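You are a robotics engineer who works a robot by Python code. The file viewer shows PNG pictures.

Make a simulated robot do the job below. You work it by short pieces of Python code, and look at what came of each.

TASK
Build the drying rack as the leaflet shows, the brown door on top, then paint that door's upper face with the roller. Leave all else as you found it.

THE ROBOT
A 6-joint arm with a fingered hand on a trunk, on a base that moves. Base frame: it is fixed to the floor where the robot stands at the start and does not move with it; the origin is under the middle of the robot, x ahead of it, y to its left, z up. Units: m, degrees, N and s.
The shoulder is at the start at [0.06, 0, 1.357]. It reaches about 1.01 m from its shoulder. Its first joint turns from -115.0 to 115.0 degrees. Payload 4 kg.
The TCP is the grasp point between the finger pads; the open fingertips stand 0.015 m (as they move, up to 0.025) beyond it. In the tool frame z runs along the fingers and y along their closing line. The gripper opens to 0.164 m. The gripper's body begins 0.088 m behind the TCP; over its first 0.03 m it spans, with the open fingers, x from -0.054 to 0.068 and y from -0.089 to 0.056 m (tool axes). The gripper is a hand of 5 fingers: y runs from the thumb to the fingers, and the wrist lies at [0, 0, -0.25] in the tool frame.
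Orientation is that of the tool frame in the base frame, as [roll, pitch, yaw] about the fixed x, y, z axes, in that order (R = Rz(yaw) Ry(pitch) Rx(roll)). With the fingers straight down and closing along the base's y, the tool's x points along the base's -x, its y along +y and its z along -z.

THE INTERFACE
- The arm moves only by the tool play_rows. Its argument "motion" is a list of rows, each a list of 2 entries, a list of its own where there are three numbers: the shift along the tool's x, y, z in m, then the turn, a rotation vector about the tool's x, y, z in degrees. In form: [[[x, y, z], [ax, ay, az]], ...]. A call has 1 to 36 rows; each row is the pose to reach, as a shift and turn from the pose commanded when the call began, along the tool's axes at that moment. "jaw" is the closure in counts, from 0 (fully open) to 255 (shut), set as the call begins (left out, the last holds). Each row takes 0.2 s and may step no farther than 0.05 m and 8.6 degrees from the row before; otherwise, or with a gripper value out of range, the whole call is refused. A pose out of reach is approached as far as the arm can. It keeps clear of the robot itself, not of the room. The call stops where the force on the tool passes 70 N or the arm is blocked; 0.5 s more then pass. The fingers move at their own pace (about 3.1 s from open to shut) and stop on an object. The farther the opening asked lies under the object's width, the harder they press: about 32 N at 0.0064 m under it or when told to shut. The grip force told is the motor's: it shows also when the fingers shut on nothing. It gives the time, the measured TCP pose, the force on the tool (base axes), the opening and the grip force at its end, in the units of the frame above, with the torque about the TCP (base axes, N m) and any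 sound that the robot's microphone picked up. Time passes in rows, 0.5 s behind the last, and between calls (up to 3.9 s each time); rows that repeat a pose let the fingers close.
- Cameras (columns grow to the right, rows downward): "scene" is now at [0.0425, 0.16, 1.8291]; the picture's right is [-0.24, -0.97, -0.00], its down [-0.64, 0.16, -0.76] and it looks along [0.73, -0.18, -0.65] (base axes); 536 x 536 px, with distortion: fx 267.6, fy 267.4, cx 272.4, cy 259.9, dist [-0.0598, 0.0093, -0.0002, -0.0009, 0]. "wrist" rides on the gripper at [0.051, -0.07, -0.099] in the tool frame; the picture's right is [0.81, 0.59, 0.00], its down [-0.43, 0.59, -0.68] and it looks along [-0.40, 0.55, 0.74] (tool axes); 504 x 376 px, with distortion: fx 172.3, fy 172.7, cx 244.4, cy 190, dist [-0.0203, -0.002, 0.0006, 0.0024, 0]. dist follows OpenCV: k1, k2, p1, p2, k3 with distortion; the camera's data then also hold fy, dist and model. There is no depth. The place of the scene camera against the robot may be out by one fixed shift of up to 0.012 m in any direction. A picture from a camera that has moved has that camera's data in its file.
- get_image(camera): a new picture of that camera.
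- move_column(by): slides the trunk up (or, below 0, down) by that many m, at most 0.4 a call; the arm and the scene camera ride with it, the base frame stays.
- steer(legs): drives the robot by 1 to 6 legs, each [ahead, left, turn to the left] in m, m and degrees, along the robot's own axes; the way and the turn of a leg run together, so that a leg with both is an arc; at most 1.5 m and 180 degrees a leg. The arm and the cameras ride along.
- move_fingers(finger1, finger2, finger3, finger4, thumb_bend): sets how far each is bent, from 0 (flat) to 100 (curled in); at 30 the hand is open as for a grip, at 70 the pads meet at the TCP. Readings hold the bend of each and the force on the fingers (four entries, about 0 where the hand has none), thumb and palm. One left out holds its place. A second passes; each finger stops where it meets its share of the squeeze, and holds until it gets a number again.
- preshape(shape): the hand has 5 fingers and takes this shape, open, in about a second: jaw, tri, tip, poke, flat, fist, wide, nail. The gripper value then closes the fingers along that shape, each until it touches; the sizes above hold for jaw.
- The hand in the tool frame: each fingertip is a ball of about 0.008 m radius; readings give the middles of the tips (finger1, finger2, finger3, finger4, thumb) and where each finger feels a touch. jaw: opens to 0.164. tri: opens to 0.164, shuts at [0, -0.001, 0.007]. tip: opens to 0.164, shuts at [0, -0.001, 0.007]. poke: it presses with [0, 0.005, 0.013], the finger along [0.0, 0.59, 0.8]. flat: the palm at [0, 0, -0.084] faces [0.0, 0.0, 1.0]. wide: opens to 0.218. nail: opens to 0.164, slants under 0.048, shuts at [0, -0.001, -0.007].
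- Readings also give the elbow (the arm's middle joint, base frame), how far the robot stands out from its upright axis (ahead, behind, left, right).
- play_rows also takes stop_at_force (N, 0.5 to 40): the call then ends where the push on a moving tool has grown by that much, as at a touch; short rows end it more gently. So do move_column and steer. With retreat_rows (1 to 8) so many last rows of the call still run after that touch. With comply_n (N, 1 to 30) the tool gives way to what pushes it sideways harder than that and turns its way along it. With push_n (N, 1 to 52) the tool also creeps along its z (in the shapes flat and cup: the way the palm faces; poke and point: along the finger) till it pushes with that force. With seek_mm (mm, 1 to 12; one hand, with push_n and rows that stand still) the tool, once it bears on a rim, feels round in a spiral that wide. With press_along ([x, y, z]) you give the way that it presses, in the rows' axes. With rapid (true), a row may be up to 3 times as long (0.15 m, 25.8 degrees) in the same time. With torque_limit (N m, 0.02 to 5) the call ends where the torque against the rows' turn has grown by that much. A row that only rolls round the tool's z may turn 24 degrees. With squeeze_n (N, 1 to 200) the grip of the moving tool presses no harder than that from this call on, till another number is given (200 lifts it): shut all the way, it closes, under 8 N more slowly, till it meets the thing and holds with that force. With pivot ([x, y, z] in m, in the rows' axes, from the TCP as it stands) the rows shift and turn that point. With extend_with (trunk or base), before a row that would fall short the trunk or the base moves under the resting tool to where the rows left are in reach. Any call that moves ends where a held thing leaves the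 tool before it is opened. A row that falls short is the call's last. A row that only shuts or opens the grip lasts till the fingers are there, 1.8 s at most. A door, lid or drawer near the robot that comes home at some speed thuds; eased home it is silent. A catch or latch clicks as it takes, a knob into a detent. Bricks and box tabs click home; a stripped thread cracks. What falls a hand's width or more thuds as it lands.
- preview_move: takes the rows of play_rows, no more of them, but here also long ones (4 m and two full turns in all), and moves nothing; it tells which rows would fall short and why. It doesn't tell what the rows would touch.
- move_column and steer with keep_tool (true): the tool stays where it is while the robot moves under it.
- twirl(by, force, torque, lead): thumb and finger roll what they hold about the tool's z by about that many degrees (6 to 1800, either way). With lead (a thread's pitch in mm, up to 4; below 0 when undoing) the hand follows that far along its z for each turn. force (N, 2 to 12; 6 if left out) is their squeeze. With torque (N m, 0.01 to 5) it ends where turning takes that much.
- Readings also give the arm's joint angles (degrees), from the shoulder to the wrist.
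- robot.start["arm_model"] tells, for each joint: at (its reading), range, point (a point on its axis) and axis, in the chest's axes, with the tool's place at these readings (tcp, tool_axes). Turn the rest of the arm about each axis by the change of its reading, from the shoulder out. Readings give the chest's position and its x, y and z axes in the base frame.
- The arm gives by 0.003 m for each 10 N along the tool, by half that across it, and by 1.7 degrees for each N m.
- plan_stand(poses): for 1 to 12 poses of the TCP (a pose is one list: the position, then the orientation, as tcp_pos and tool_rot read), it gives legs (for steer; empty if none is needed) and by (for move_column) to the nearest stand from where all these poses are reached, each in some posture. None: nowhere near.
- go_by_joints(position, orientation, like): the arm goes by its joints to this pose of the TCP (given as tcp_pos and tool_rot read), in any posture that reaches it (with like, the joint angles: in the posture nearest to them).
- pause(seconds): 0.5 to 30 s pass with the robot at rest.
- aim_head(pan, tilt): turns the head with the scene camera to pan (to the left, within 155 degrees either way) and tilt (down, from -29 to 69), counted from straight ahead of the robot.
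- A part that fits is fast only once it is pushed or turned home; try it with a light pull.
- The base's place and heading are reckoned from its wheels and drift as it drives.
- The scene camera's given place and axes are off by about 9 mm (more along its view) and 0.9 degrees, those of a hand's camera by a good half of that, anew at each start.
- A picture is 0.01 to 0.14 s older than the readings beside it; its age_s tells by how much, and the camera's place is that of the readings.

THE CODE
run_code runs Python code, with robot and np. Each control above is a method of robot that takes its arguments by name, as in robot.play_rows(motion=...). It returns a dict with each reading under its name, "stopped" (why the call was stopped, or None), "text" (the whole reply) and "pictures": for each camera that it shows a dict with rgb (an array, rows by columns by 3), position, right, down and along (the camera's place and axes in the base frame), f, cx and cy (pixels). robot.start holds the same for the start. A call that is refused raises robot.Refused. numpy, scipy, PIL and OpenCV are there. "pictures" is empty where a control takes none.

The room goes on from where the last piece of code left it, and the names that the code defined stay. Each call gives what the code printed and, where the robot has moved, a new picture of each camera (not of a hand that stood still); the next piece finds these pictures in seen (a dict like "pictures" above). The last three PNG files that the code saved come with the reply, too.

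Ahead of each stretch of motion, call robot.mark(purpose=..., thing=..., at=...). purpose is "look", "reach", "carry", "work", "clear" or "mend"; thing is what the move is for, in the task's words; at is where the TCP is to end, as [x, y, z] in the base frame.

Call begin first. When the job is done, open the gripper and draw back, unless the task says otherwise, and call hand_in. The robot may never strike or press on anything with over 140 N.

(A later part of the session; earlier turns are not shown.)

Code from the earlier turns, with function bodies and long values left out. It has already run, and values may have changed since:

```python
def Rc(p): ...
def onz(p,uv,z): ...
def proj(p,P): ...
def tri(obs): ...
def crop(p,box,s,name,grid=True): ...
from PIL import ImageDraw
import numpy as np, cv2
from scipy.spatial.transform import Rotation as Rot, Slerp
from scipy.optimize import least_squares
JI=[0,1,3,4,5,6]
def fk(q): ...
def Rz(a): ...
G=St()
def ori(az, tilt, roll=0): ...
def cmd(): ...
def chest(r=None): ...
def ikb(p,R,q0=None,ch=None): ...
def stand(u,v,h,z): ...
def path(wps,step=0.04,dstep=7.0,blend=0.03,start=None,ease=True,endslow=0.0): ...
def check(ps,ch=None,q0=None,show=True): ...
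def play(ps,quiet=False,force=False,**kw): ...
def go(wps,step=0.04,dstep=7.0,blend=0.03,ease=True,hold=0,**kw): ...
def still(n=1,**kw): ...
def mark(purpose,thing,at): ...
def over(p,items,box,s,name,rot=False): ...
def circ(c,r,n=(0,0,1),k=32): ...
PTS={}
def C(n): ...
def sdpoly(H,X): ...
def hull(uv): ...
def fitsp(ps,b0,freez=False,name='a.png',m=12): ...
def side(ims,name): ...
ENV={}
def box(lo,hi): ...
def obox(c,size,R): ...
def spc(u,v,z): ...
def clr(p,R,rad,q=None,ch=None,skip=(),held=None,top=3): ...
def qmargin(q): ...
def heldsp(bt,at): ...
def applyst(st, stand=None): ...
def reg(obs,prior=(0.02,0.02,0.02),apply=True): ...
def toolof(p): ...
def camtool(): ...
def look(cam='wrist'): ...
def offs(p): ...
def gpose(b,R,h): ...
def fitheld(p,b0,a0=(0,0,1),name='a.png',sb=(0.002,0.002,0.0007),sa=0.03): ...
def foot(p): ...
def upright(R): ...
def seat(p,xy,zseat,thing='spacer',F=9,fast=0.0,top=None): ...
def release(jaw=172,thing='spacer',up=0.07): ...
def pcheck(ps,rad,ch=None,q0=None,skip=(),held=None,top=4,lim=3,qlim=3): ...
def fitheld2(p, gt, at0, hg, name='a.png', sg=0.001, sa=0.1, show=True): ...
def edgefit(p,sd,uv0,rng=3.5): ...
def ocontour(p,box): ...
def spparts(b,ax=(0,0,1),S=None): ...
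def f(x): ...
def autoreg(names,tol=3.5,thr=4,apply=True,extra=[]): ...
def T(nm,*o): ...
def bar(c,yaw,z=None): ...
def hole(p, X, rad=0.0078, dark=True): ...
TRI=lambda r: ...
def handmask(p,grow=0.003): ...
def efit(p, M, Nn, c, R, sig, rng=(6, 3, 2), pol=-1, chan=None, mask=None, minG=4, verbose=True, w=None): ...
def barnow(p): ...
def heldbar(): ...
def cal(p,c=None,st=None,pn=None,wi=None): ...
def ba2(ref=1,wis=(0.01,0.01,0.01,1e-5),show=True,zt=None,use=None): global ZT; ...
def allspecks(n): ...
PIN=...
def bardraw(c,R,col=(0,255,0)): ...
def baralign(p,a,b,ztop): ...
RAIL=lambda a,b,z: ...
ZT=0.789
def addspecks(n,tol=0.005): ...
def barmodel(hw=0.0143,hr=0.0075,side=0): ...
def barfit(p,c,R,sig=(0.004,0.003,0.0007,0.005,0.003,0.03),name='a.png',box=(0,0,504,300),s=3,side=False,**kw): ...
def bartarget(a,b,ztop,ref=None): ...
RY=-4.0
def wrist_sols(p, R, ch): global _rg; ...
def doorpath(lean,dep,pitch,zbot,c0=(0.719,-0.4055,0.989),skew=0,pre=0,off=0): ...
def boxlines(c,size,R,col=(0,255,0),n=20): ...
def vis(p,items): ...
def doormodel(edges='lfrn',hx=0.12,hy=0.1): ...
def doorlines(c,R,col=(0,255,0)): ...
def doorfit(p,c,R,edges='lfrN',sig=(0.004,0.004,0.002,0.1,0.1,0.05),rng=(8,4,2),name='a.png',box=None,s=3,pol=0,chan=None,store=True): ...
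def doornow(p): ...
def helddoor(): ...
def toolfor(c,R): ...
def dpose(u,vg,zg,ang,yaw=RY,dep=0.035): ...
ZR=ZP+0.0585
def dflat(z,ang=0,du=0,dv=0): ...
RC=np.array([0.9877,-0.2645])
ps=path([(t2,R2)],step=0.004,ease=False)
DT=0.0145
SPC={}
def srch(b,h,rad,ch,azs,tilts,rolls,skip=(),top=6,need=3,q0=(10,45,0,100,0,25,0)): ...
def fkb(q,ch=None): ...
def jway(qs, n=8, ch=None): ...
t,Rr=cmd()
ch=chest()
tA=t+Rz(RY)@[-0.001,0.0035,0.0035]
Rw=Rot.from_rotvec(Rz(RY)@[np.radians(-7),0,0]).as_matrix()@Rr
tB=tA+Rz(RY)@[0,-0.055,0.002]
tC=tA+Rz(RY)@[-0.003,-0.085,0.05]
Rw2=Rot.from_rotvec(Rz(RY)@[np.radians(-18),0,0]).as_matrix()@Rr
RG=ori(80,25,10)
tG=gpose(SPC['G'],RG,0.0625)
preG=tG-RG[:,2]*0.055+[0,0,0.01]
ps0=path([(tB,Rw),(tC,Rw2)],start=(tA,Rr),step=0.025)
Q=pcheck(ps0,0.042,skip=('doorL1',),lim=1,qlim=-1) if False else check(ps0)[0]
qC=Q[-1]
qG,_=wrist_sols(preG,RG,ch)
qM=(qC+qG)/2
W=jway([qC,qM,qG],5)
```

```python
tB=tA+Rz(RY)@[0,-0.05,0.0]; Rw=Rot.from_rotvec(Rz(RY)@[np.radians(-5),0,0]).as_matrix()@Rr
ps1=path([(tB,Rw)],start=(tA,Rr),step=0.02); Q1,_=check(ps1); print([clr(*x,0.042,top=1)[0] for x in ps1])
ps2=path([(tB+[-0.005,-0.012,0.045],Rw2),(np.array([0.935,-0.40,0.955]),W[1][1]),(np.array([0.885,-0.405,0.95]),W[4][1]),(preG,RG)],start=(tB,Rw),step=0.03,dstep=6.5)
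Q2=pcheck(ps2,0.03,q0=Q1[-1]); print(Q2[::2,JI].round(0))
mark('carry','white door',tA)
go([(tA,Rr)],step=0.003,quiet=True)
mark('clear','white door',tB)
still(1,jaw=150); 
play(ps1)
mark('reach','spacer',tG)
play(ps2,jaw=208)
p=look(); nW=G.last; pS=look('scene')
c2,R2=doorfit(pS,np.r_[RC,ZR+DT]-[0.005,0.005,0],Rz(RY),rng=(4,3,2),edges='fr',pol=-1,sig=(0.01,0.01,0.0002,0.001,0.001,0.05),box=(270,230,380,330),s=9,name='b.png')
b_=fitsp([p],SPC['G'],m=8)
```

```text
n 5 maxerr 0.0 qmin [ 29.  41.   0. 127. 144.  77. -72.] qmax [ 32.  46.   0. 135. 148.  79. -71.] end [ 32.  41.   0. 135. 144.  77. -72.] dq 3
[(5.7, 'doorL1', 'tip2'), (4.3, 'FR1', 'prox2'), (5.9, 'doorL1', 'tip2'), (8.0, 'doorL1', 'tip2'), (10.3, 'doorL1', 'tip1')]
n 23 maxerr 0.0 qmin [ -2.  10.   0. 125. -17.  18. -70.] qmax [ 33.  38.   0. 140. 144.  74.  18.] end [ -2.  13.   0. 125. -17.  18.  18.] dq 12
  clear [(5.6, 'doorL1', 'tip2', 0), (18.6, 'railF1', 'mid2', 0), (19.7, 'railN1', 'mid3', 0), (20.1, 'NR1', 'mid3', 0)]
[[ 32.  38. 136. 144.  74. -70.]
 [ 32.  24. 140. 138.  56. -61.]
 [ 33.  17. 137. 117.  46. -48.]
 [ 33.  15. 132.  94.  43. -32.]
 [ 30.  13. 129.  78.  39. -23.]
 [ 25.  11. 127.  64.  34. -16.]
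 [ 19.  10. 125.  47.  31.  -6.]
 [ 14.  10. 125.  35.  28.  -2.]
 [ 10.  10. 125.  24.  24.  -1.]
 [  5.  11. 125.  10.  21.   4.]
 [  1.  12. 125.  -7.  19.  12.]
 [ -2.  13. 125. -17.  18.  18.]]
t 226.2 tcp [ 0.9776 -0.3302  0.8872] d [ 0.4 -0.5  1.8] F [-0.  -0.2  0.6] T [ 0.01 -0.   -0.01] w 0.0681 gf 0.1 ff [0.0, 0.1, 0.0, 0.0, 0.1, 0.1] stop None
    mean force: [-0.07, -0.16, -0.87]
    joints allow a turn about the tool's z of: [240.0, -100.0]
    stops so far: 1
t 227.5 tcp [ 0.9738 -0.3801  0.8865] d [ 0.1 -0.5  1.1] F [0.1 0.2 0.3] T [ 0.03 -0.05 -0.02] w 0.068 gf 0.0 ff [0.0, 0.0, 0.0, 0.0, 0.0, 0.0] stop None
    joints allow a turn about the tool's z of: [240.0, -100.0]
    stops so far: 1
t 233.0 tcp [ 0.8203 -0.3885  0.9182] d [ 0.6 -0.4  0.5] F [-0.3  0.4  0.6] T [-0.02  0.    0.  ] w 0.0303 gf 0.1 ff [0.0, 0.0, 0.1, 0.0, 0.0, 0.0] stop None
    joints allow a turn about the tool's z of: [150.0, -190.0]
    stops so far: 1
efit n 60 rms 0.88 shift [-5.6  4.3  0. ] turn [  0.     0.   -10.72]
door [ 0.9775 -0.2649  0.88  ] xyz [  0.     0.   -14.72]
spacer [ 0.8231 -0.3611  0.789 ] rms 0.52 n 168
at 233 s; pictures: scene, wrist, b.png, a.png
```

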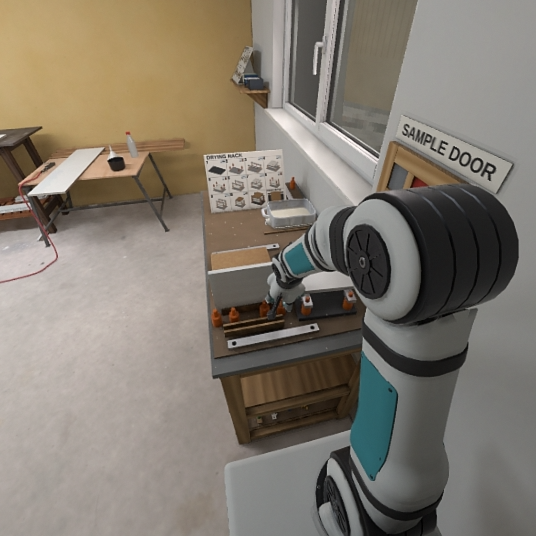

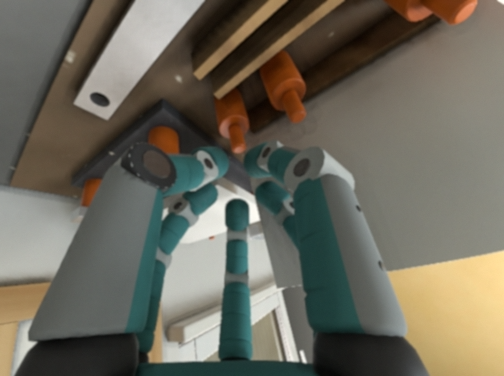

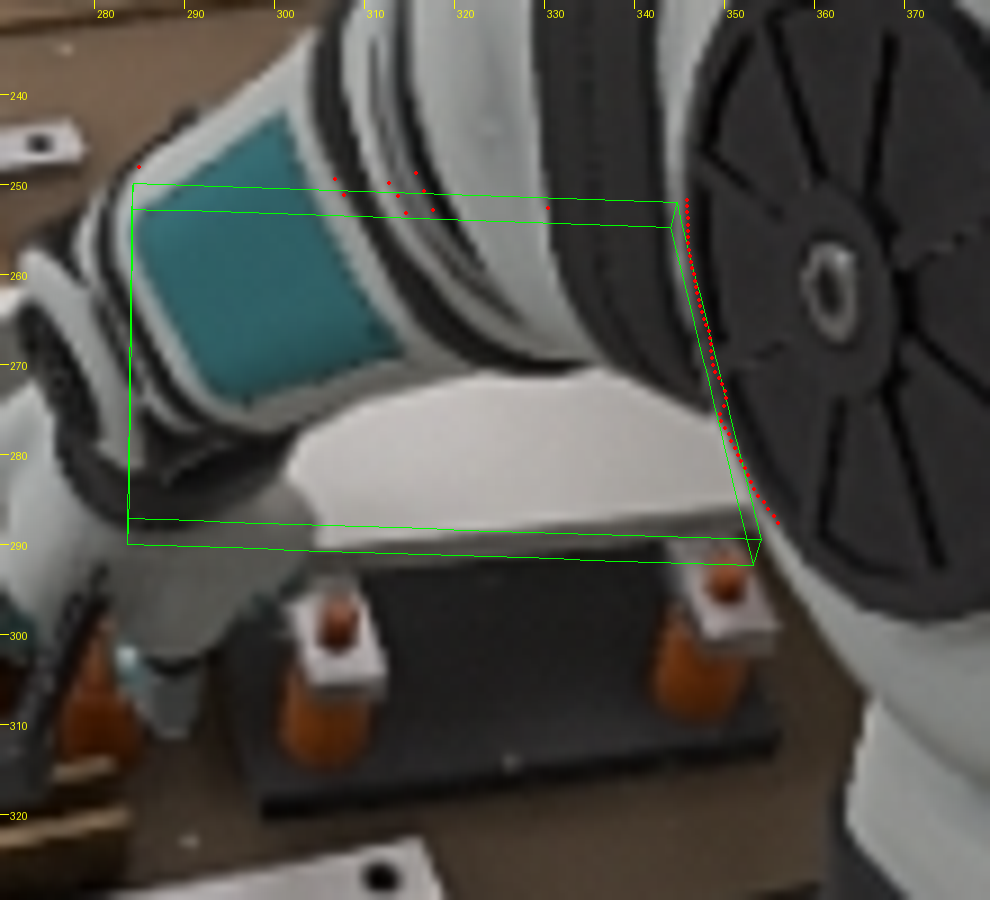

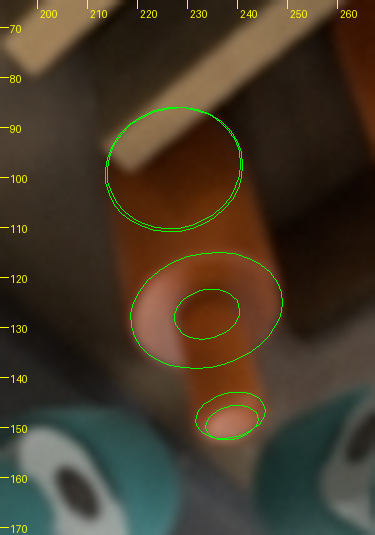

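```python
open('lib9.py','a').write('''
HG=0.0625
def pinpick(k,p,b,R,h=HG,out=(0,-0.02,0.075),lim=3):
    o=offs(p); tg=gpose(b,R,h)
    w=[(tg+[0,0,0.018]-R[:,2]*0.004,R),(tg,R)]
    ps=path([(x+o,r) for x,r in w],step=0.018,blend=0.008); pcheck([(x-o,r) for x,r in ps],0.023,skip=(k,),lim=lim)
    mark('reach','spacer',tg); play(ps,quiet=True)
    still(3,jaw=255,squeeze_n=18); 
    tt=np.array(G.r['fingertips']); print('tips r',np.hypot(tt[:,0],tt[:,1]).round(4))
    G.gt=R.T@(np.array(b)+[0,0,h]-tg); G.at=R.T@[0,0,1.]; G.bt=G.gt-G.at*h; ENV.pop(k); return tg+o
def lookheld(h=HG,name='a.png'):
    p=look(); b,a=fitheld2(p,G.gt,G.at,h,name=name); return p
''')
exec(open('lib9.py').read())
tg=pinpick('G',p,b_,RG)
mark('carry','spacer',np.r_[PIN['FL'],ZR+HG])
ps=path([(tg+[0,-0.003,0.04],RG),(tg+[0.03,-0.01,0.10],RG)],step=0.025); pcheck(ps,0.016,held=heldsp(G.bt,G.at))
play(ps); p=lookheld()
```

```text
n 6 maxerr 0.0 qmin [ -1.  13.   0. 122. -25.  12.  17.] qmax [ -1.  23.   0. 125. -17.  18.  25.] end [ -1.  23.   0. 122. -25.  12.  25.] dq 3
  clear [(6.2, 'door1', 'mid1', 5), (8.4, 'doorL1', 'mid2', 5), (10.8, 'stand2', 'tip4', 5), (11.6, 'H', 'mid0', 5)]
t 236.2 tcp [ 0.8232 -0.3632  0.8585] d [0.5 0.9 1.2] F [0.1 0.4 0.7] T [-0.02  0.   -0.02] w 0.0106 gf 18.5 ff [15.5, 17.5, 16.3, 17.4, 16.3, 0.1] stop None
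    mean force: [0.08, -0.1, 0.59]
    touch: [[0.0075, -0.0017, 0.0068], [0.0041, 0.0053, 0.006], [-0.0034, 0.0067, 0.0049], [-0.0068, -0.0012, 0.0069], [0.0005, -0.0072, 0.007]]
    joints allow a turn about the tool's z of: [150.0, -200.0]
    stops so far: 1
tips r [0.0119 0.0129 0.0129 0.0115 0.0121]
n 7 maxerr 0.0 qmin [ -1.  10.   0. 122. -24.  12.   4.] qmax [  3.  22.   0. 122.  -8.  24.  24.] end [  3.  10.   0. 122.  -8.  24.   4.] dq 4
  clear [(0.8, 'table', 'held', 0), (6.0, 'doorL1', 'held', 4), (8.3, 'stand2', 'held', 1), (10.5, 'door1', 'prox1', 0)]
Traceback (most recent call last):
  File "code124", line 17, in <module>
    ps=path([(tg+[0,-0.003,0.04],RG),(tg+[0.03,-0.01,0.10],RG)],step=0.025); pcheck(ps,0.016,held=heldsp(G.bt,G.at))
                                                                             ~~~~~~^^^^^^^^^^^^^^^^^^^^^^^^^^^^^^^^^
  File "code44", line 10, in pcheck
    assert o[0][0]>=lim and E.max()<2 and min(qmargin(q) for q in Q)>=qlim,'path not clear'
           ^^^^^^^^^^^^^^^^^^^^^^^^^^^^^^^^^^^^^^^^^^^^^^^^^^^^^^^^^^^^^^^
AssertionError: path not clear
at 236 s; pictures: scene, wrist
```

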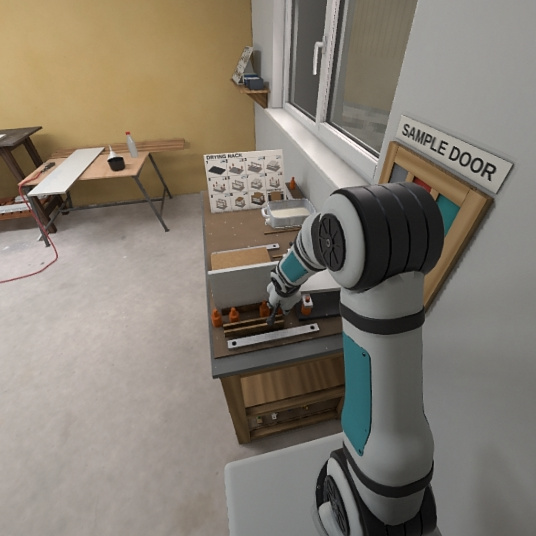

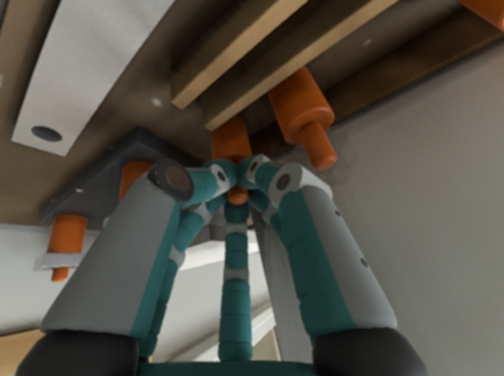

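```python
ps=path([(tg+[0,-0.003,0.07],RG),(tg+[0.006,-0.006,0.115],RG)],step=0.03); pcheck(ps,0.016,held=heldsp(G.bt,G.at),skip=('table',))
play(ps); p=lookheld()
Ru=upright(cmd()[1]); print('tilt',np.degrees(np.arccos(-Ru[2,2])),'az',np.degrees(np.arctan2(Ru[1,2],Ru[0,2])))
for dz in (-10,-20,-30,-40):
    R_=Rz(dz)@Ru; t_=np.r_[PIN['FL'],ZR]-R_@G.bt; q,e=wrist_sols(t_+[0,0,0.03],R_,chest()); print(dz,q[JI].round(0),round(e),clr(t_+[0,0,0.03],R_,0.023,q,top=2),clr(t_,R_,0.023,q,top=2))
```

```text
n 6 maxerr 0.0 qmin [ -1.   9.   0. 120. -23.  13.   9.] qmax [ -0.  22.   0. 122. -10.  26.  23.] end [ -0.   9.   0. 120. -10.  26.   9.] dq 4
  clear [(9.6, 'stand2', 'held', 0), (10.4, 'door1', 'prox1', 0), (12.7, 'doorL1', 'tip3', 0), (12.8, 'stand1', 'held', 0)]
t 237.9 tcp [ 0.8293 -0.3691  0.9725] d [0.6 1.  0.2] F [ 0.4  0.2 -0.6] T [-0.   -0.02  0.01] w 0.0106 gf 18.2 ff [15.3, 17.6, 15.9, 17.3, 15.7, 0.0] stop None
    touch: [[0.0065, -0.0024, 0.0068], [0.0049, 0.0065, 0.0059], [-0.0046, 0.0074, 0.0056], [-0.0072, -0.0021, 0.0071], [0.0004, -0.0066, 0.0071]]
    joints allow a turn about the tool's z of: [160.0, -180.0]
    stops so far: 1
held foot [ 0.8312 -0.3599  0.9029] axis [-0.022 -0.124  0.992] n 146 rms 0.28 in tool [ 0.0034 -0.019   0.0675] grip shift [-0.3  0.2 -1. ]
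tilt 17.729067955505343 az 80.8192790096625
-10 [19. 59. 40. -0. 63. -8.] 0 [(-2.1, 'sill', 'palm'), (39.8, 'board', 'prox3')] [(2.5, 'sill', 'palm'), (33.4, 'doorL1', 'tip4')]
-20 [18. 60. 39. -4. 64.  4.] 0 [(2.0, 'sill', 'prox2'), (44.8, 'board', 'prox3')] [(8.6, 'sill', 'palm'), (33.5, 'doorL1', 'tip4')]
-30 [17. 61. 36. -7. 66. 16.] 0 [(1.7, 'sill', 'prox2'), (52.4, 'board', 'prox3')] [(10.0, 'sill', 'palm'), (33.7, 'doorL1', 'tip4')]
-40 [ 16.  64.  31. -10.  70.  27.] 0 [(2.3, 'sill', 'prox2'), (59.3, 'wall', 'prox2')] [(11.7, 'sill', 'palm'), (34.1, 'doorL1', 'tip4')]
at 238 s; pictures: scene, wrist, a.png
```

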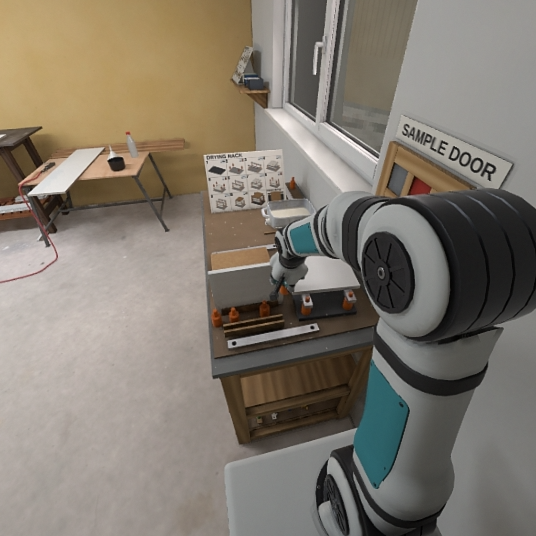

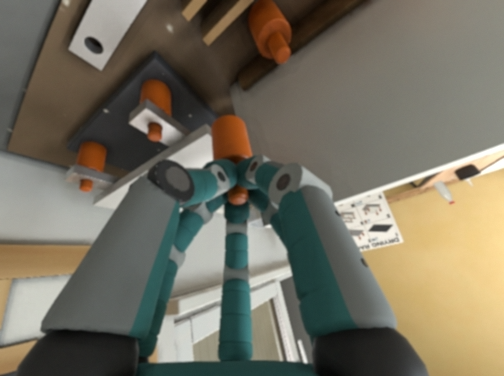

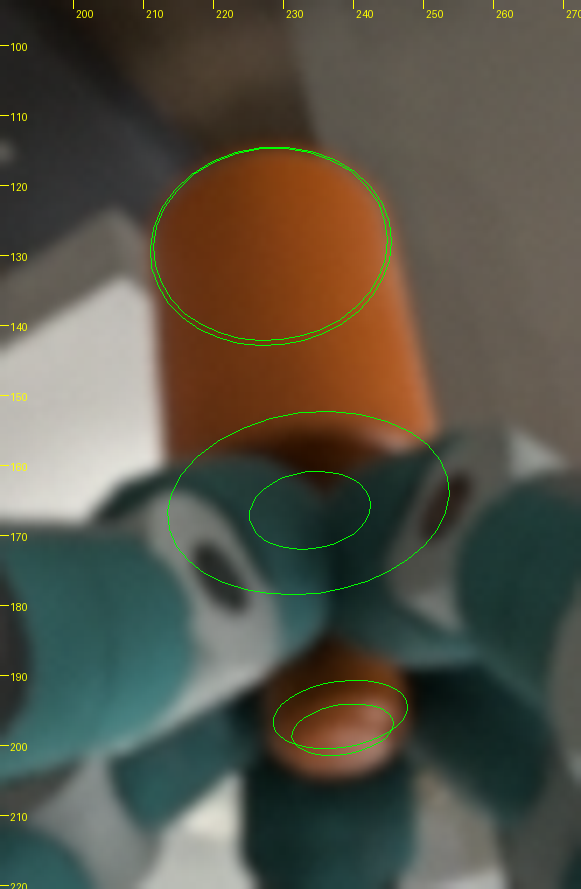

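```python
open('lib9.py','a').write('''
def pinparts(xy,z0):
    b=np.r_[xy[:2],z0]; return [circ(b,0.007),circ(b+[0,0,0.0135],0.007),circ(b+[0,0,0.0145],0.006)]
def fitpin(p,xy,z0,name='b.png',lim0=6):
    x=np.array(xy[:2],float); sd=lambda x,X:sdpoly(hull(proj(p,np.concatenate(pinparts(x,z0)))),X)
    uv=proj(p,np.concatenate(pinparts(x,z0))); h,w=p['rgb'].shape[:2]; bx=(int(max(0,uv[:,0].min()-14)),int(max(0,uv[:,1].min()-14)),int(min(w,uv[:,0].max()+14)),int(min(h,uv[:,1].max()+14)))
    X0,ok=ocontour(p,bx); X0=X0[ok]
    for lim in(lim0,3,1.5):
        X=X0[np.abs(sd(x,X0))<lim]; s=least_squares(lambda y:np.r_[sd(y,X),(y-xy[:2])/0.004],x,loss='soft_l1',f_scale=0.5,x_scale=1e-3); x=s.x
    print('pin',x.round(4),'off',((x-xy[:2])*1e3).round(1),'n',len(X),'rms %.2f'%np.sqrt((s.fun[:-2]**2).mean()))
    if name:
        im=over(p,[(c,(0,255,0)) for c in pinparts(x,z0)],bx,10,None); d=ImageDraw.Draw(im)
        for e in (X-bx[:2]+.5)*10: d.ellipse([e[0]-1.5,e[1]-1.5,e[0]+1.5,e[1]+1.5],fill=(0,0,255))
        im.save(name)
    return x
def hoverpose(xy,z,R): return np.r_[xy[:2],z]-R@G.bt,R
''')
exec(open('lib9.py').read())
R_=Rz(0)@Ru; th,_=hoverpose(PIN['NL']+[-0.002,-0.006],ZR+0.0145+0.022,R_)
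ps=path([(np.array([0.90,-0.36,0.985]),None),(np.array([0.915,-0.28,0.985]),R_),(th,R_)],step=0.04); pcheck(ps,0.016,held=heldsp(G.bt,G.at))
mark('carry','spacer',np.r_[PIN['NL'],ZR+HG])
play(ps); p=lookheld(); x=fitpin(p,PIN['NL'],ZR)
```

```text
n 10 maxerr 0.0 qmin [ 1.  9.  0. 55. -9. 26. -8.] qmax [  9.  50.   0. 120.  -0.  57.   7.] end [ 8. 50.  0. 55. -1. 57. -7.] dq 10
  clear [(15.4, 'door1', 'mid1', 1), (15.6, 'NL1', 'held', 9), (19.6, 'doorL1', 'held', 8), (31.1, 'railN1', 'held', 9)]
t 240.5 tcp [ 0.9216 -0.1404  0.9731] d [ 2.2 -0.7  0.9] F [-0.1 -0.1  0.1] T [ 0.03 -0.02  0.01] w 0.0105 gf 17.2 ff [14.8, 18.3, 15.9, 17.8, 14.5, 0.0] stop None
    touch: [[0.0073, -0.0024, 0.0071], [0.004, 0.005, 0.0057], [-0.0045, 0.0056, 0.0054], [-0.0075, -0.0018, 0.0071], [-0.0007, -0.0073, 0.0071]]
    joints allow a turn about the tool's z of: [180.0, -160.0]
    stops so far: 1
held foot [ 0.923  -0.1374  0.9041] axis [-0.004 -0.012  1.   ] n 125 rms 0.44 in tool [ 0.0032 -0.0183  0.0667] grip shift [-0.5  0.2  0. ]
pin [ 0.9227 -0.1268] off [1.3 4.8] n 40 rms 0.66
at 241 s; pictures: scene, wrist, a.png, b.png
```

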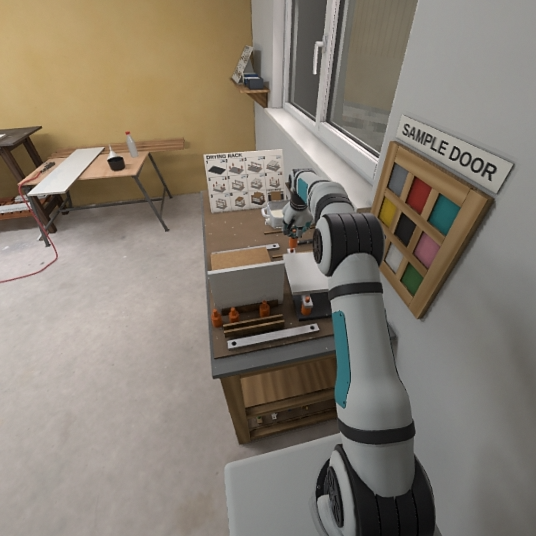

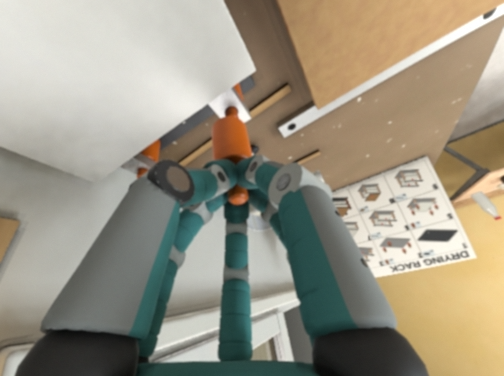

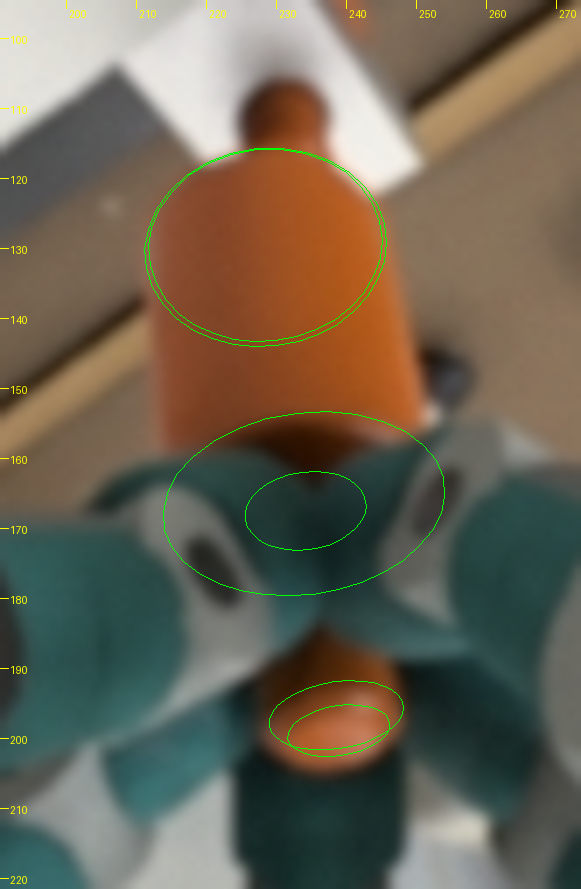

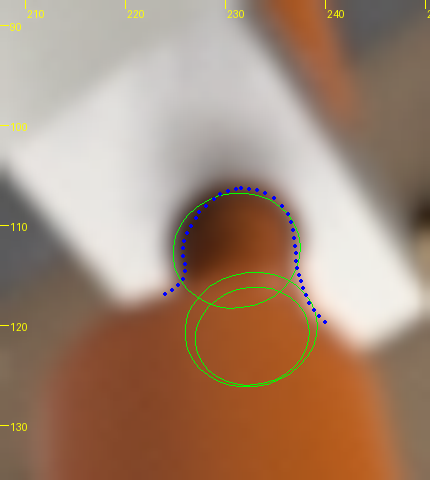

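```python
def railend(xy,z,sgn,col=(0,255,0)):
    Rr_=Rz(86); c=np.r_[xy[:2],z]; P=np.array([[-0.03,-.014,0],[0.02,-.014,0],[0.02,.014,0],[-0.03,.014,0]])*[sgn,1,1]
    return [(np.concatenate([np.linspace(P[i],P[i+1],8) for i in range(3)])@Rr_.T+c,col),(circ(c,0.0075),col)]
side([over(p,railend(xy,ZR,1),(200,80,265,135),10,None) for xy in (PIN['NL'],x)],'a.png')
print(offs(p), onz(p,(250.7,117.6),ZR)[0], onz(p,(231,105.3),ZR)[0])
print([ (k,PTS[k].round(4)) for k in list(PTS)[:400] if abs(PTS[k][0]-0.85)<0.1 and abs(PTS[k][1]-0.05)<0.2][:12])
it=[(circ(PTS[k],0.002),(0,255,0)) for k in PTS if k[0]=='t']
over(p,vis(p,it),(240,0,504,190),5,'b.png')
```

```text
[-0.0035  0.0007 -0.0011] [ 0.9094 -0.1074  0.8655] [ 0.9176 -0.1338  0.8655]
[('dFL', array([ 0.8355, -0.0265,  0.8232])), ('h1f', array([ 0.8789, -0.0037,  0.8026])), ('h2n', array([0.8713, 0.0644, 0.8028])), ('t1', array([0.7587, 0.2295, 0.789 ])), ('t6', array([0.8044, 0.0732, 0.789 ])), ('pNL', array([ 0.9222, -0.1309,  0.8167])), ('t7', array([0.8661, 0.2389, 0.789 ])), ('t8', array([0.8614, 0.2474, 0.789 ])), ('ta58', array([0.8141, 0.0667, 0.7891])), ('tb1', array([0.7676, 0.0333, 0.789 ])), ('b1c1', array([ 0.8993, -0.017 ,  0.8025])), ('b1c2', array([0.8985, 0.0096, 0.8037]))]
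at 241 s; pictures: a.png, b.png
```

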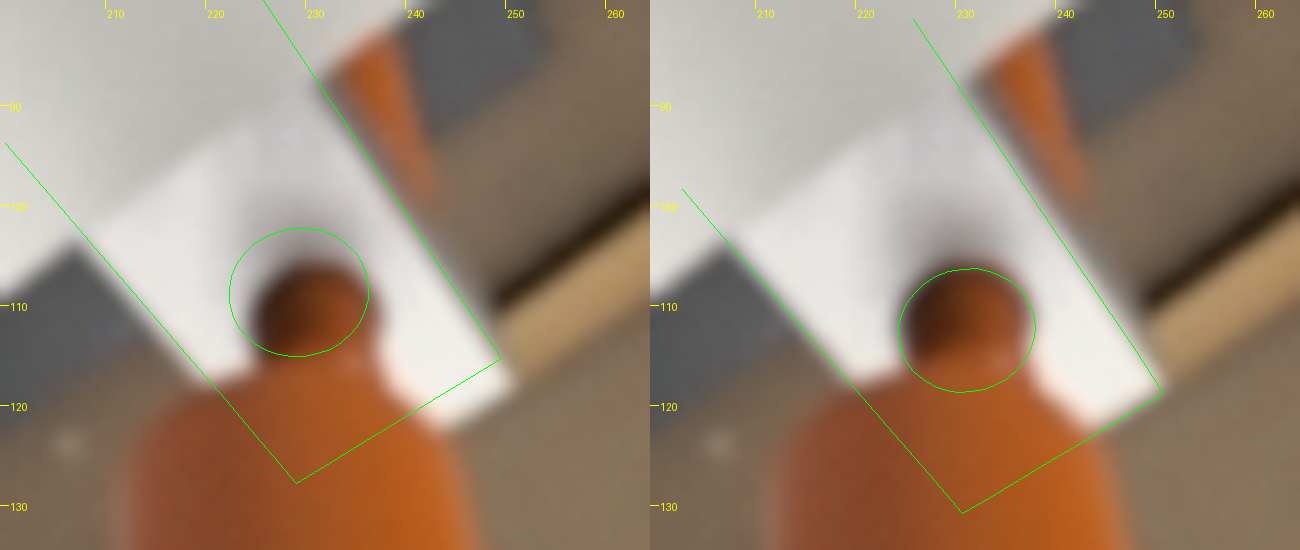

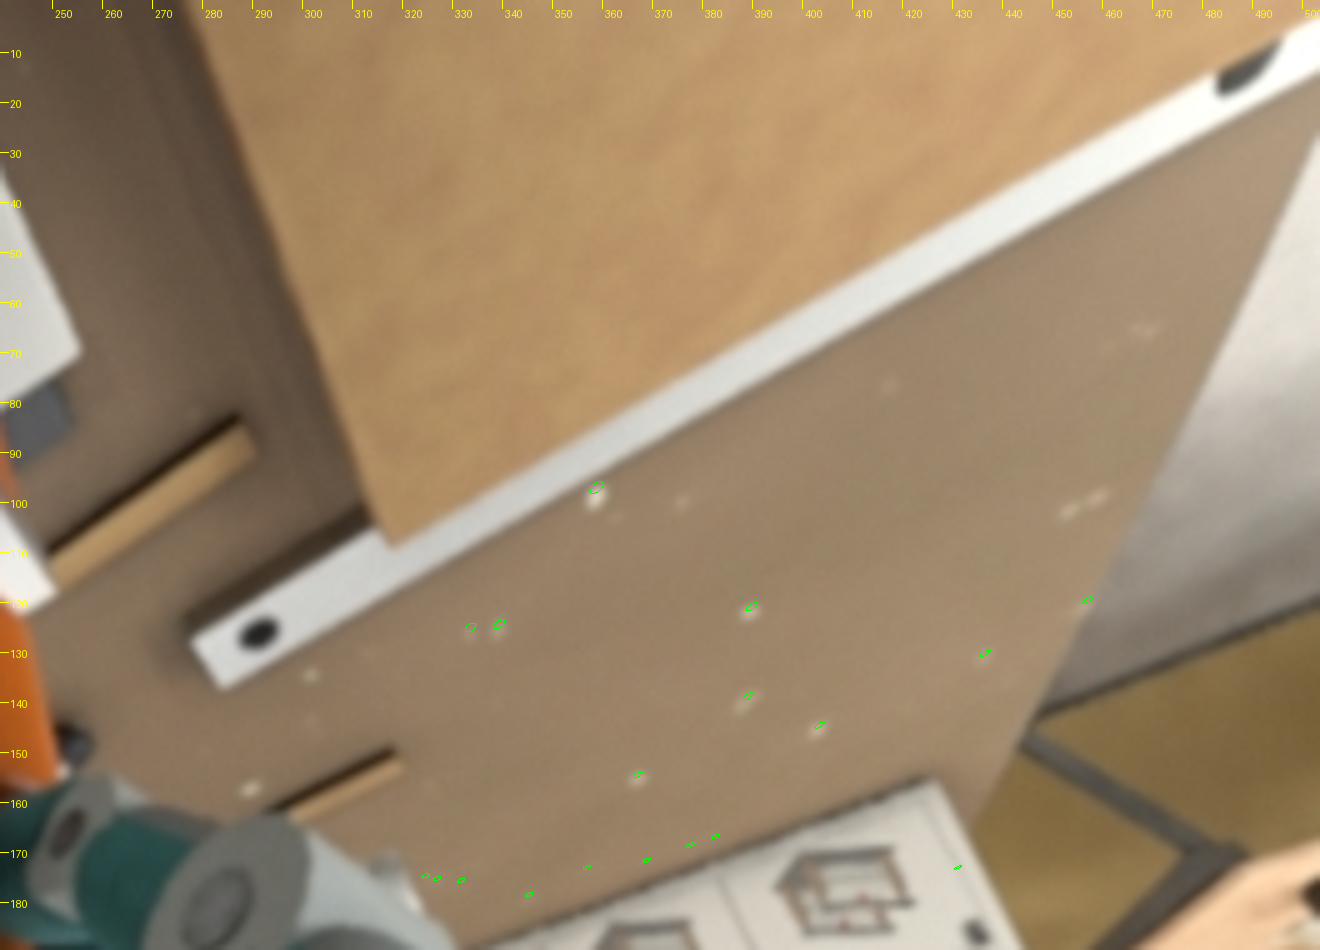

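```python
open('lib9.py','a').write('''
def seat2(p,xy,z0,F=7,tol=0.0005):
    R_=upright(toolof(p)[1])@toolof(p)[1].T@cmd()[1]
    ft=foot(p); t=cmd()[0]; Rt=toolof(p)[1]
    t1=t+(np.r_[xy[:2],z0+0.0145+0.004]-ft)-(upright(Rt)-Rt)@G.bt
    mark('work','spacer',t1-[0,0,0.0185])
    go([(t1,R_)],step=0.008,quiet=True)
    p=look(); e=np.r_[xy[:2],0]-foot(p)*[1,1,0]; print('left',(e*1e3).round(1),'foot z',foot(p)[2].round(4))
    t1=t1+e*0.8; dz=foot(p)[2]-z0
    r=go([(t1-[0,0,0.002],R_),(t1-[0,0,dz+0.006],R_)],step=0.003,blend=0.001,ease=False,stop_at_force=F)
    p=look(); print('foot',foot(p).round(4),'over seat %.1f mm'%((foot(p)[2]-z0)*1e3)); return p
''')
exec(open('lib9.py').read())
p=seat2(p,np.array([0.9226,-0.1275]),ZR)
b_,a_=fitheld2(p,G.gt,G.at,HG)
```

```text
left [1.2 2.1 0. ] foot z 0.8842
t 243.6 tcp [ 0.9232 -0.1273  0.9508] d [ 3.   0.1 23.4] F [-1.  -0.8  1.6] T [0.03 0.03 0.  ] w 0.0095 gf 18.2 ff [15.0, 20.6, 17.6, 18.6, 16.1, 0.0] stop stopped in row 5: the force on the tool changed by as much as was asked; the commanded pose now lies on the row's line, as far along as the tool got
    touch: [[0.0073, -0.0009, 0.0069], [0.0047, 0.0072, 0.006], [-0.0036, 0.0072, 0.0041], [-0.0071, -0.0004, 0.0065], [0.0002, -0.0065, 0.0071]]
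    joints allow a turn about the tool's z of: [180.0, -160.0]
    stops so far: 1
    stopped in row 5: the force on the tool changed by as much as was asked; the commanded pose now lies on the row's line, as far along as the tool got
foot [ 0.9229 -0.1251  0.8789] over seat 13.4 mm
held foot [ 0.9225 -0.1245  0.8784] axis [-0.003 -0.01   1.   ] n 108 rms 0.51 in tool [ 0.0036 -0.0177  0.0673] grip shift [-0.8  0.3 -0.4]
at 244 s; pictures: scene, wrist, a.png
```

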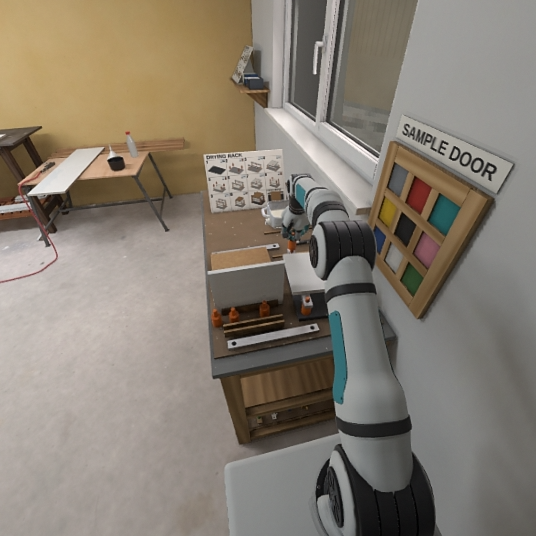

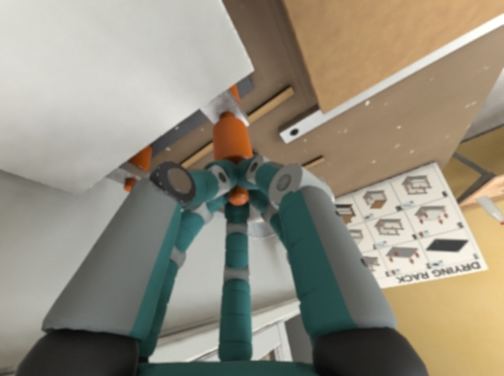

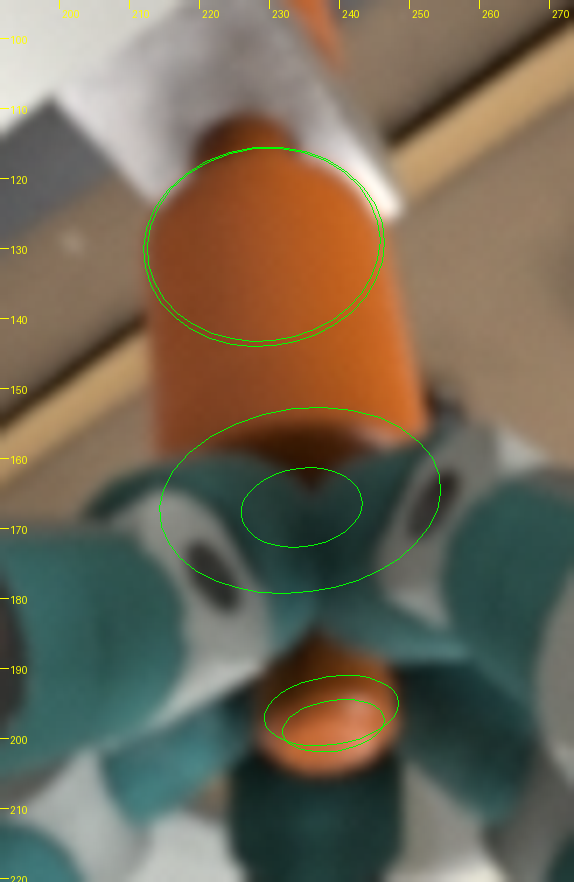

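```python
open('lib9.py','a').write('''
def omask(p,b,a,grow=2):
    m=np.zeros(p['rgb'].shape[:2],np.uint8)
    for c in spparts(b,a): cv2.fillConvexPoly(m,hull(proj(p,np.concatenate(c))).round().astype(np.int32),1)
    return cv2.dilate(m,np.ones((2*grow+1,2*grow+1),np.uint8))
def fitend(p,xy,z0,sgn,held=True,name='b.png',yaw=86,rng=(4,2.5,2)):
    # rail end and hole round a pin; sgn +1: left end
    k=np.linspace(-0.006,0.018,14); j=np.linspace(-.012,.012,12); t=np.linspace(0,2*np.pi,32,endpoint=False); e=np.c_[np.cos(t),np.sin(t),t*0]
    R=Rz(yaw); c=np.r_[xy[:2],z0]; v=R.T@(p['position']-c); e=e[(e[:,:2]@v[:2])/np.hypot(*v[:2])>0.15]
    M=np.concatenate([np.c_[k*sgn,k*0+.014,k*0],np.c_[k*sgn,k*0-.014,k*0],np.c_[j*0+.02*sgn,j,j*0],e*0.0075]); N=np.concatenate([np.tile([0,1.,0],(14,1)),np.tile([0,-1.,0],(14,1)),np.tile([sgn,0,0.],(12,1)),-e])
    m=handmask(p)
    if held: m=m|omask(p,foot(p),Rc(p)@G.ac,1)
    c2,R2=efit(p,M,N,c,R,(0.004,0.004,1e-4,1e-3,1e-3,0.01),rng=rng,pol=-1,chan=p['rgb'][...,2].astype(np.float32),mask=m)
    print('end',c2.round(4),'off',((c2-c)*1e3).round(1))
    if name:
        uv=proj(p,c)[0]; bx=(int(max(0,uv[0]-35)),int(max(0,uv[1]-30)),int(uv[0]+35),int(uv[1]+30)); im=over(p,railend(c2,z0,sgn),bx,10,None); d=ImageDraw.Draw(im)
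        for e in (efit.E-bx[:2]+.5)*10: d.ellipse([e[0]-2,e[1]-2,e[0]+2,e[1]+2],fill=(255,0,0))
        im.save(name)
    return c2[:2]
''')
exec(open('lib9.py').read())
x=fitend(p,[0.9226,-0.1275],ZR,1,rng=(2.5,2,1.5)); print(foot(p))
```

```text
efit n 15 rms 0.51 shift [-0.8  2.   0. ] turn [-0.   -0.   -0.05]
end [ 0.9205 -0.1281  0.8655] off [-2.1 -0.6  0. ]
[ 0.9225 -0.1245  0.8784]
at 244 s; pictures: b.png
```

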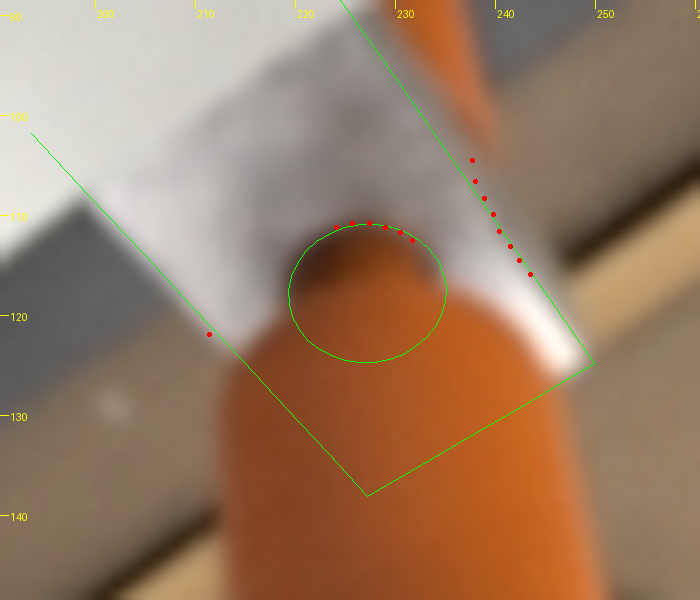

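```python
t,Rr=cmd(); dn=[float(x) for x in Rr.T@[0,0,-1.]]
ps=[(t+np.array([-0.0013,-0.0032,0])*min(1,(i+1)/5),Rr) for i in range(14)]
play(ps,push_n=3,press_along=dn)
p=lookheld(); print('over seat %.1f'%((foot(p)[2]-ZR)*1e3))
```

```text
t 246.6 tcp [ 0.9215 -0.1303  0.9389] d [ -0.4   0.2 -11.9] F [ 0.9  0.1 -0.8] T [-0.01 -0.01  0.01] w 0.0095 gf 18.1 ff [14.6, 20.4, 17.4, 18.6, 15.5, 0.1] stop None
    mean force: [0.23, -0.35, -0.01]
    touch: [[0.0074, -0.0011, 0.0081], [0.0035, 0.0069, 0.0063], [-0.0039, 0.0072, 0.0048], [-0.0061, -0.001, 0.0072], [-0.001, -0.0069, 0.0076]]
    joints allow a turn about the tool's z of: [180.0, -160.0]
    stops so far: 1
held foot [ 0.9223 -0.1274  0.8695] axis [-0.011 -0.017  1.   ] n 130 rms 0.20 in tool [ 0.0027 -0.0171  0.0672] grip shift [-0.5  0.4 -0.1]
over seat 4.0
at 247 s; pictures: scene, wrist, a.png
```

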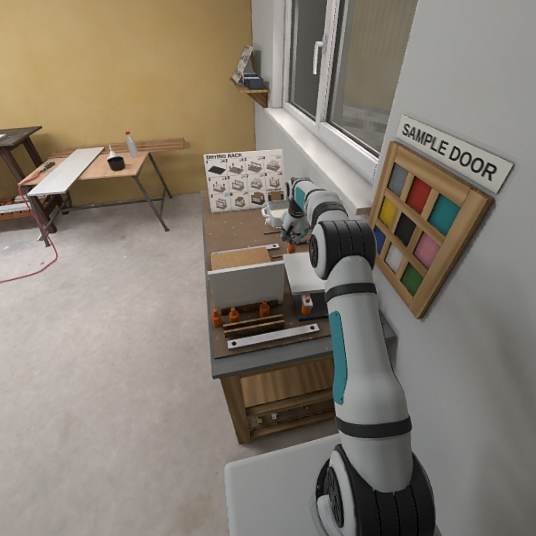

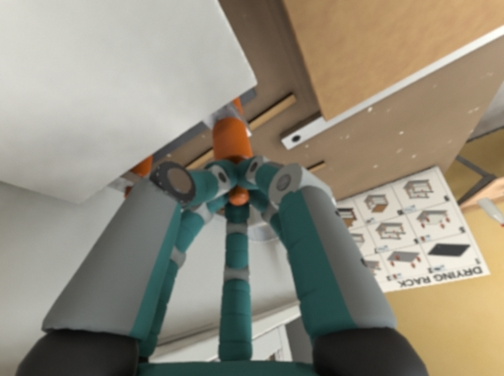

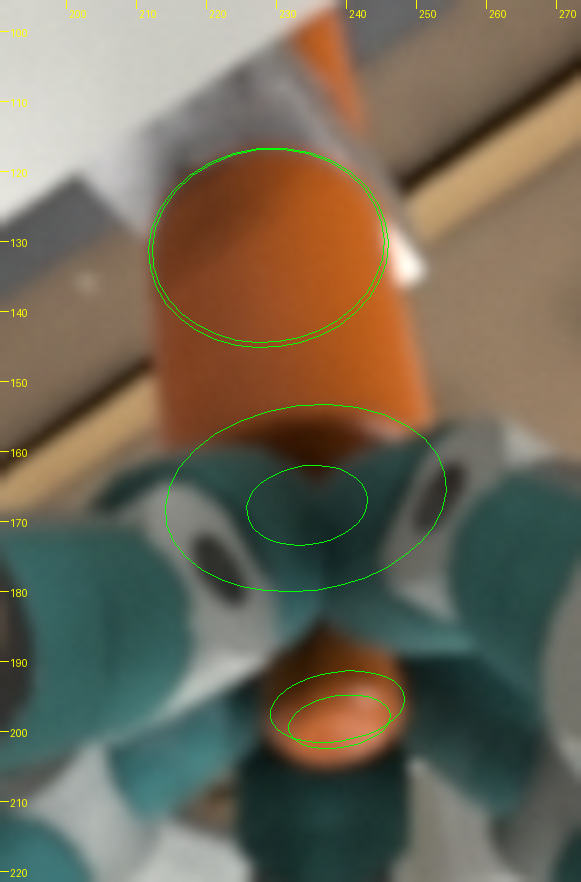

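```python
for nm,ob in dict(bf=[('W86',(402,113)),('W88',(395,111)),('W90',(443,96))],tf=[('W86',(431,102)),('W88',(418,97)),('W90',(469,79))],bb=[('W86',(422,141)),('W88',(409,139)),('W90',(449,130))]).items():
    print(nm,tri([(C(n),uv) for n,uv in ob]))
print(ENV['sill'])
t,Rr=cmd()
go([(t-[0,0,0.009],Rr)],step=0.003,ease=False,stop_at_force=6)
p=look(); print('over seat %.1f'%((foot(p)[2]-ZR)*1e3)); assert foot(p)[2]-ZR<0.002
ENV['NL2']=spc(0.9222,-0.130,ZR)
def toSp(k,R,via,rad=0.023,back=0.055,lim=4):
    tg=gpose(SPC[k],R,HG); pre=tg-R[:,2]*back+[0,0,0.01]; t,Rr=cmd()
    sl=Slerp([0,1],Rot.from_matrix([Rr,R])); n=len(via)+1
    ps=path([(t+[0,0,0.018]-Rr[:,2]*0.012,Rr)]+[(np.array(v),sl((i+1)/n).as_matrix()) for i,v in enumerate(via)]+[(pre,R)],step=0.04,blend=0.02)
    Q=pcheck(ps[2:],rad,lim=lim); return ps,tg
RH=ori(92,28,0)
ps,tg=toSp('H',RH,[(0.915,-0.22,1.0),(0.90,-0.37,0.99),(0.82,-0.41,0.95)])
mark('clear','spacer',cmd()[0]+[0,0,0.03]); still(2,jaw=205,quiet=True)
mark('reach','spacer',tg); play(ps,jaw=208)
p=look(); pS=look('scene'); b_=fitsp([p],SPC['H'],m=8); crop(pS,(255,215,365,325),8,'b.png')
```

```text
bf (array([ 1.1282, -0.1924,  1.0535]), [array([0.2, 0.9]), array([ 0.2, -0.2]), array([-0.8, -0.5])])
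tf (array([ 1.1308, -0.1903,  1.0793]), [array([0.6, 1.4]), array([-0.7, -0.5]), array([-0.4, -0.4])])
bb (array([ 1.1906, -0.1871,  1.0502]), [array([ 0.1, -0.4]), array([-0.7, -0.2]), array([1.1, 0.6])])
('b', array([1.2065, 0.655 , 1.0675]), array([0.0935, 0.845 , 0.0175]), array([[1., 0., 0.],
       [0., 1., 0.],
       [0., 0., 1.]]))
t 247.9 tcp [ 0.9196 -0.1311  0.9366] d [-1.9 -0.8  6.7] F [ 1.  -0.5  1.2] T [ 0.01 -0.01  0.  ] w 0.0096 gf 17.9 ff [14.8, 21.2, 17.8, 19.3, 15.0, 0.0] stop stopped in row 3: the force on the tool changed by as much as was asked; the commanded pose now lies on the row's line, as far along as the tool got
    touch: [[0.0065, -0.0008, 0.0068], [0.004, 0.0071, 0.0066], [-0.0039, 0.0078, 0.0051], [-0.007, -0.001, 0.0073], [0.0001, -0.0065, 0.0074]]
    joints allow a turn about the tool's z of: [180.0, -160.0]
    stops so far: 1
    stopped in row 3: the force on the tool changed by as much as was asked; the commanded pose now lies on the row's line, as far along as the tool got
over seat -0.2
n 11 maxerr 0.0 qmin [ -6.   6.   0.  71. -11.  12. -14.] qmax [ 10.  40.   0. 129.   5.  50.  15.] end [ -6.  12.   0. 128. -11.  12.  15.] dq 11
  clear [(21.3, 'door1', 'mid0', 3), (44.6, 'NL2', 'tip2', 0), (47.4, 'H', 'tip4', 10), (67.5, 'stand2', 'tip4', 10)]
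t 252.5 tcp [ 0.7662 -0.3864  0.9163] d [0.6 1.1 0.1] F [-0.2  0.  -0.7] T [-0.01 -0.04 -0.01] w 0.0306 gf 0.1 ff [0.0, 0.0, 0.1, 0.0, 0.0, 0.0] stop None
    joints allow a turn about the tool's z of: [160.0, -190.0]
    stops so far: 1
spacer [ 0.7647 -0.3591  0.789 ] rms 0.48 n 175
at 253 s; pictures: scene, wrist, a.png, b.png
```

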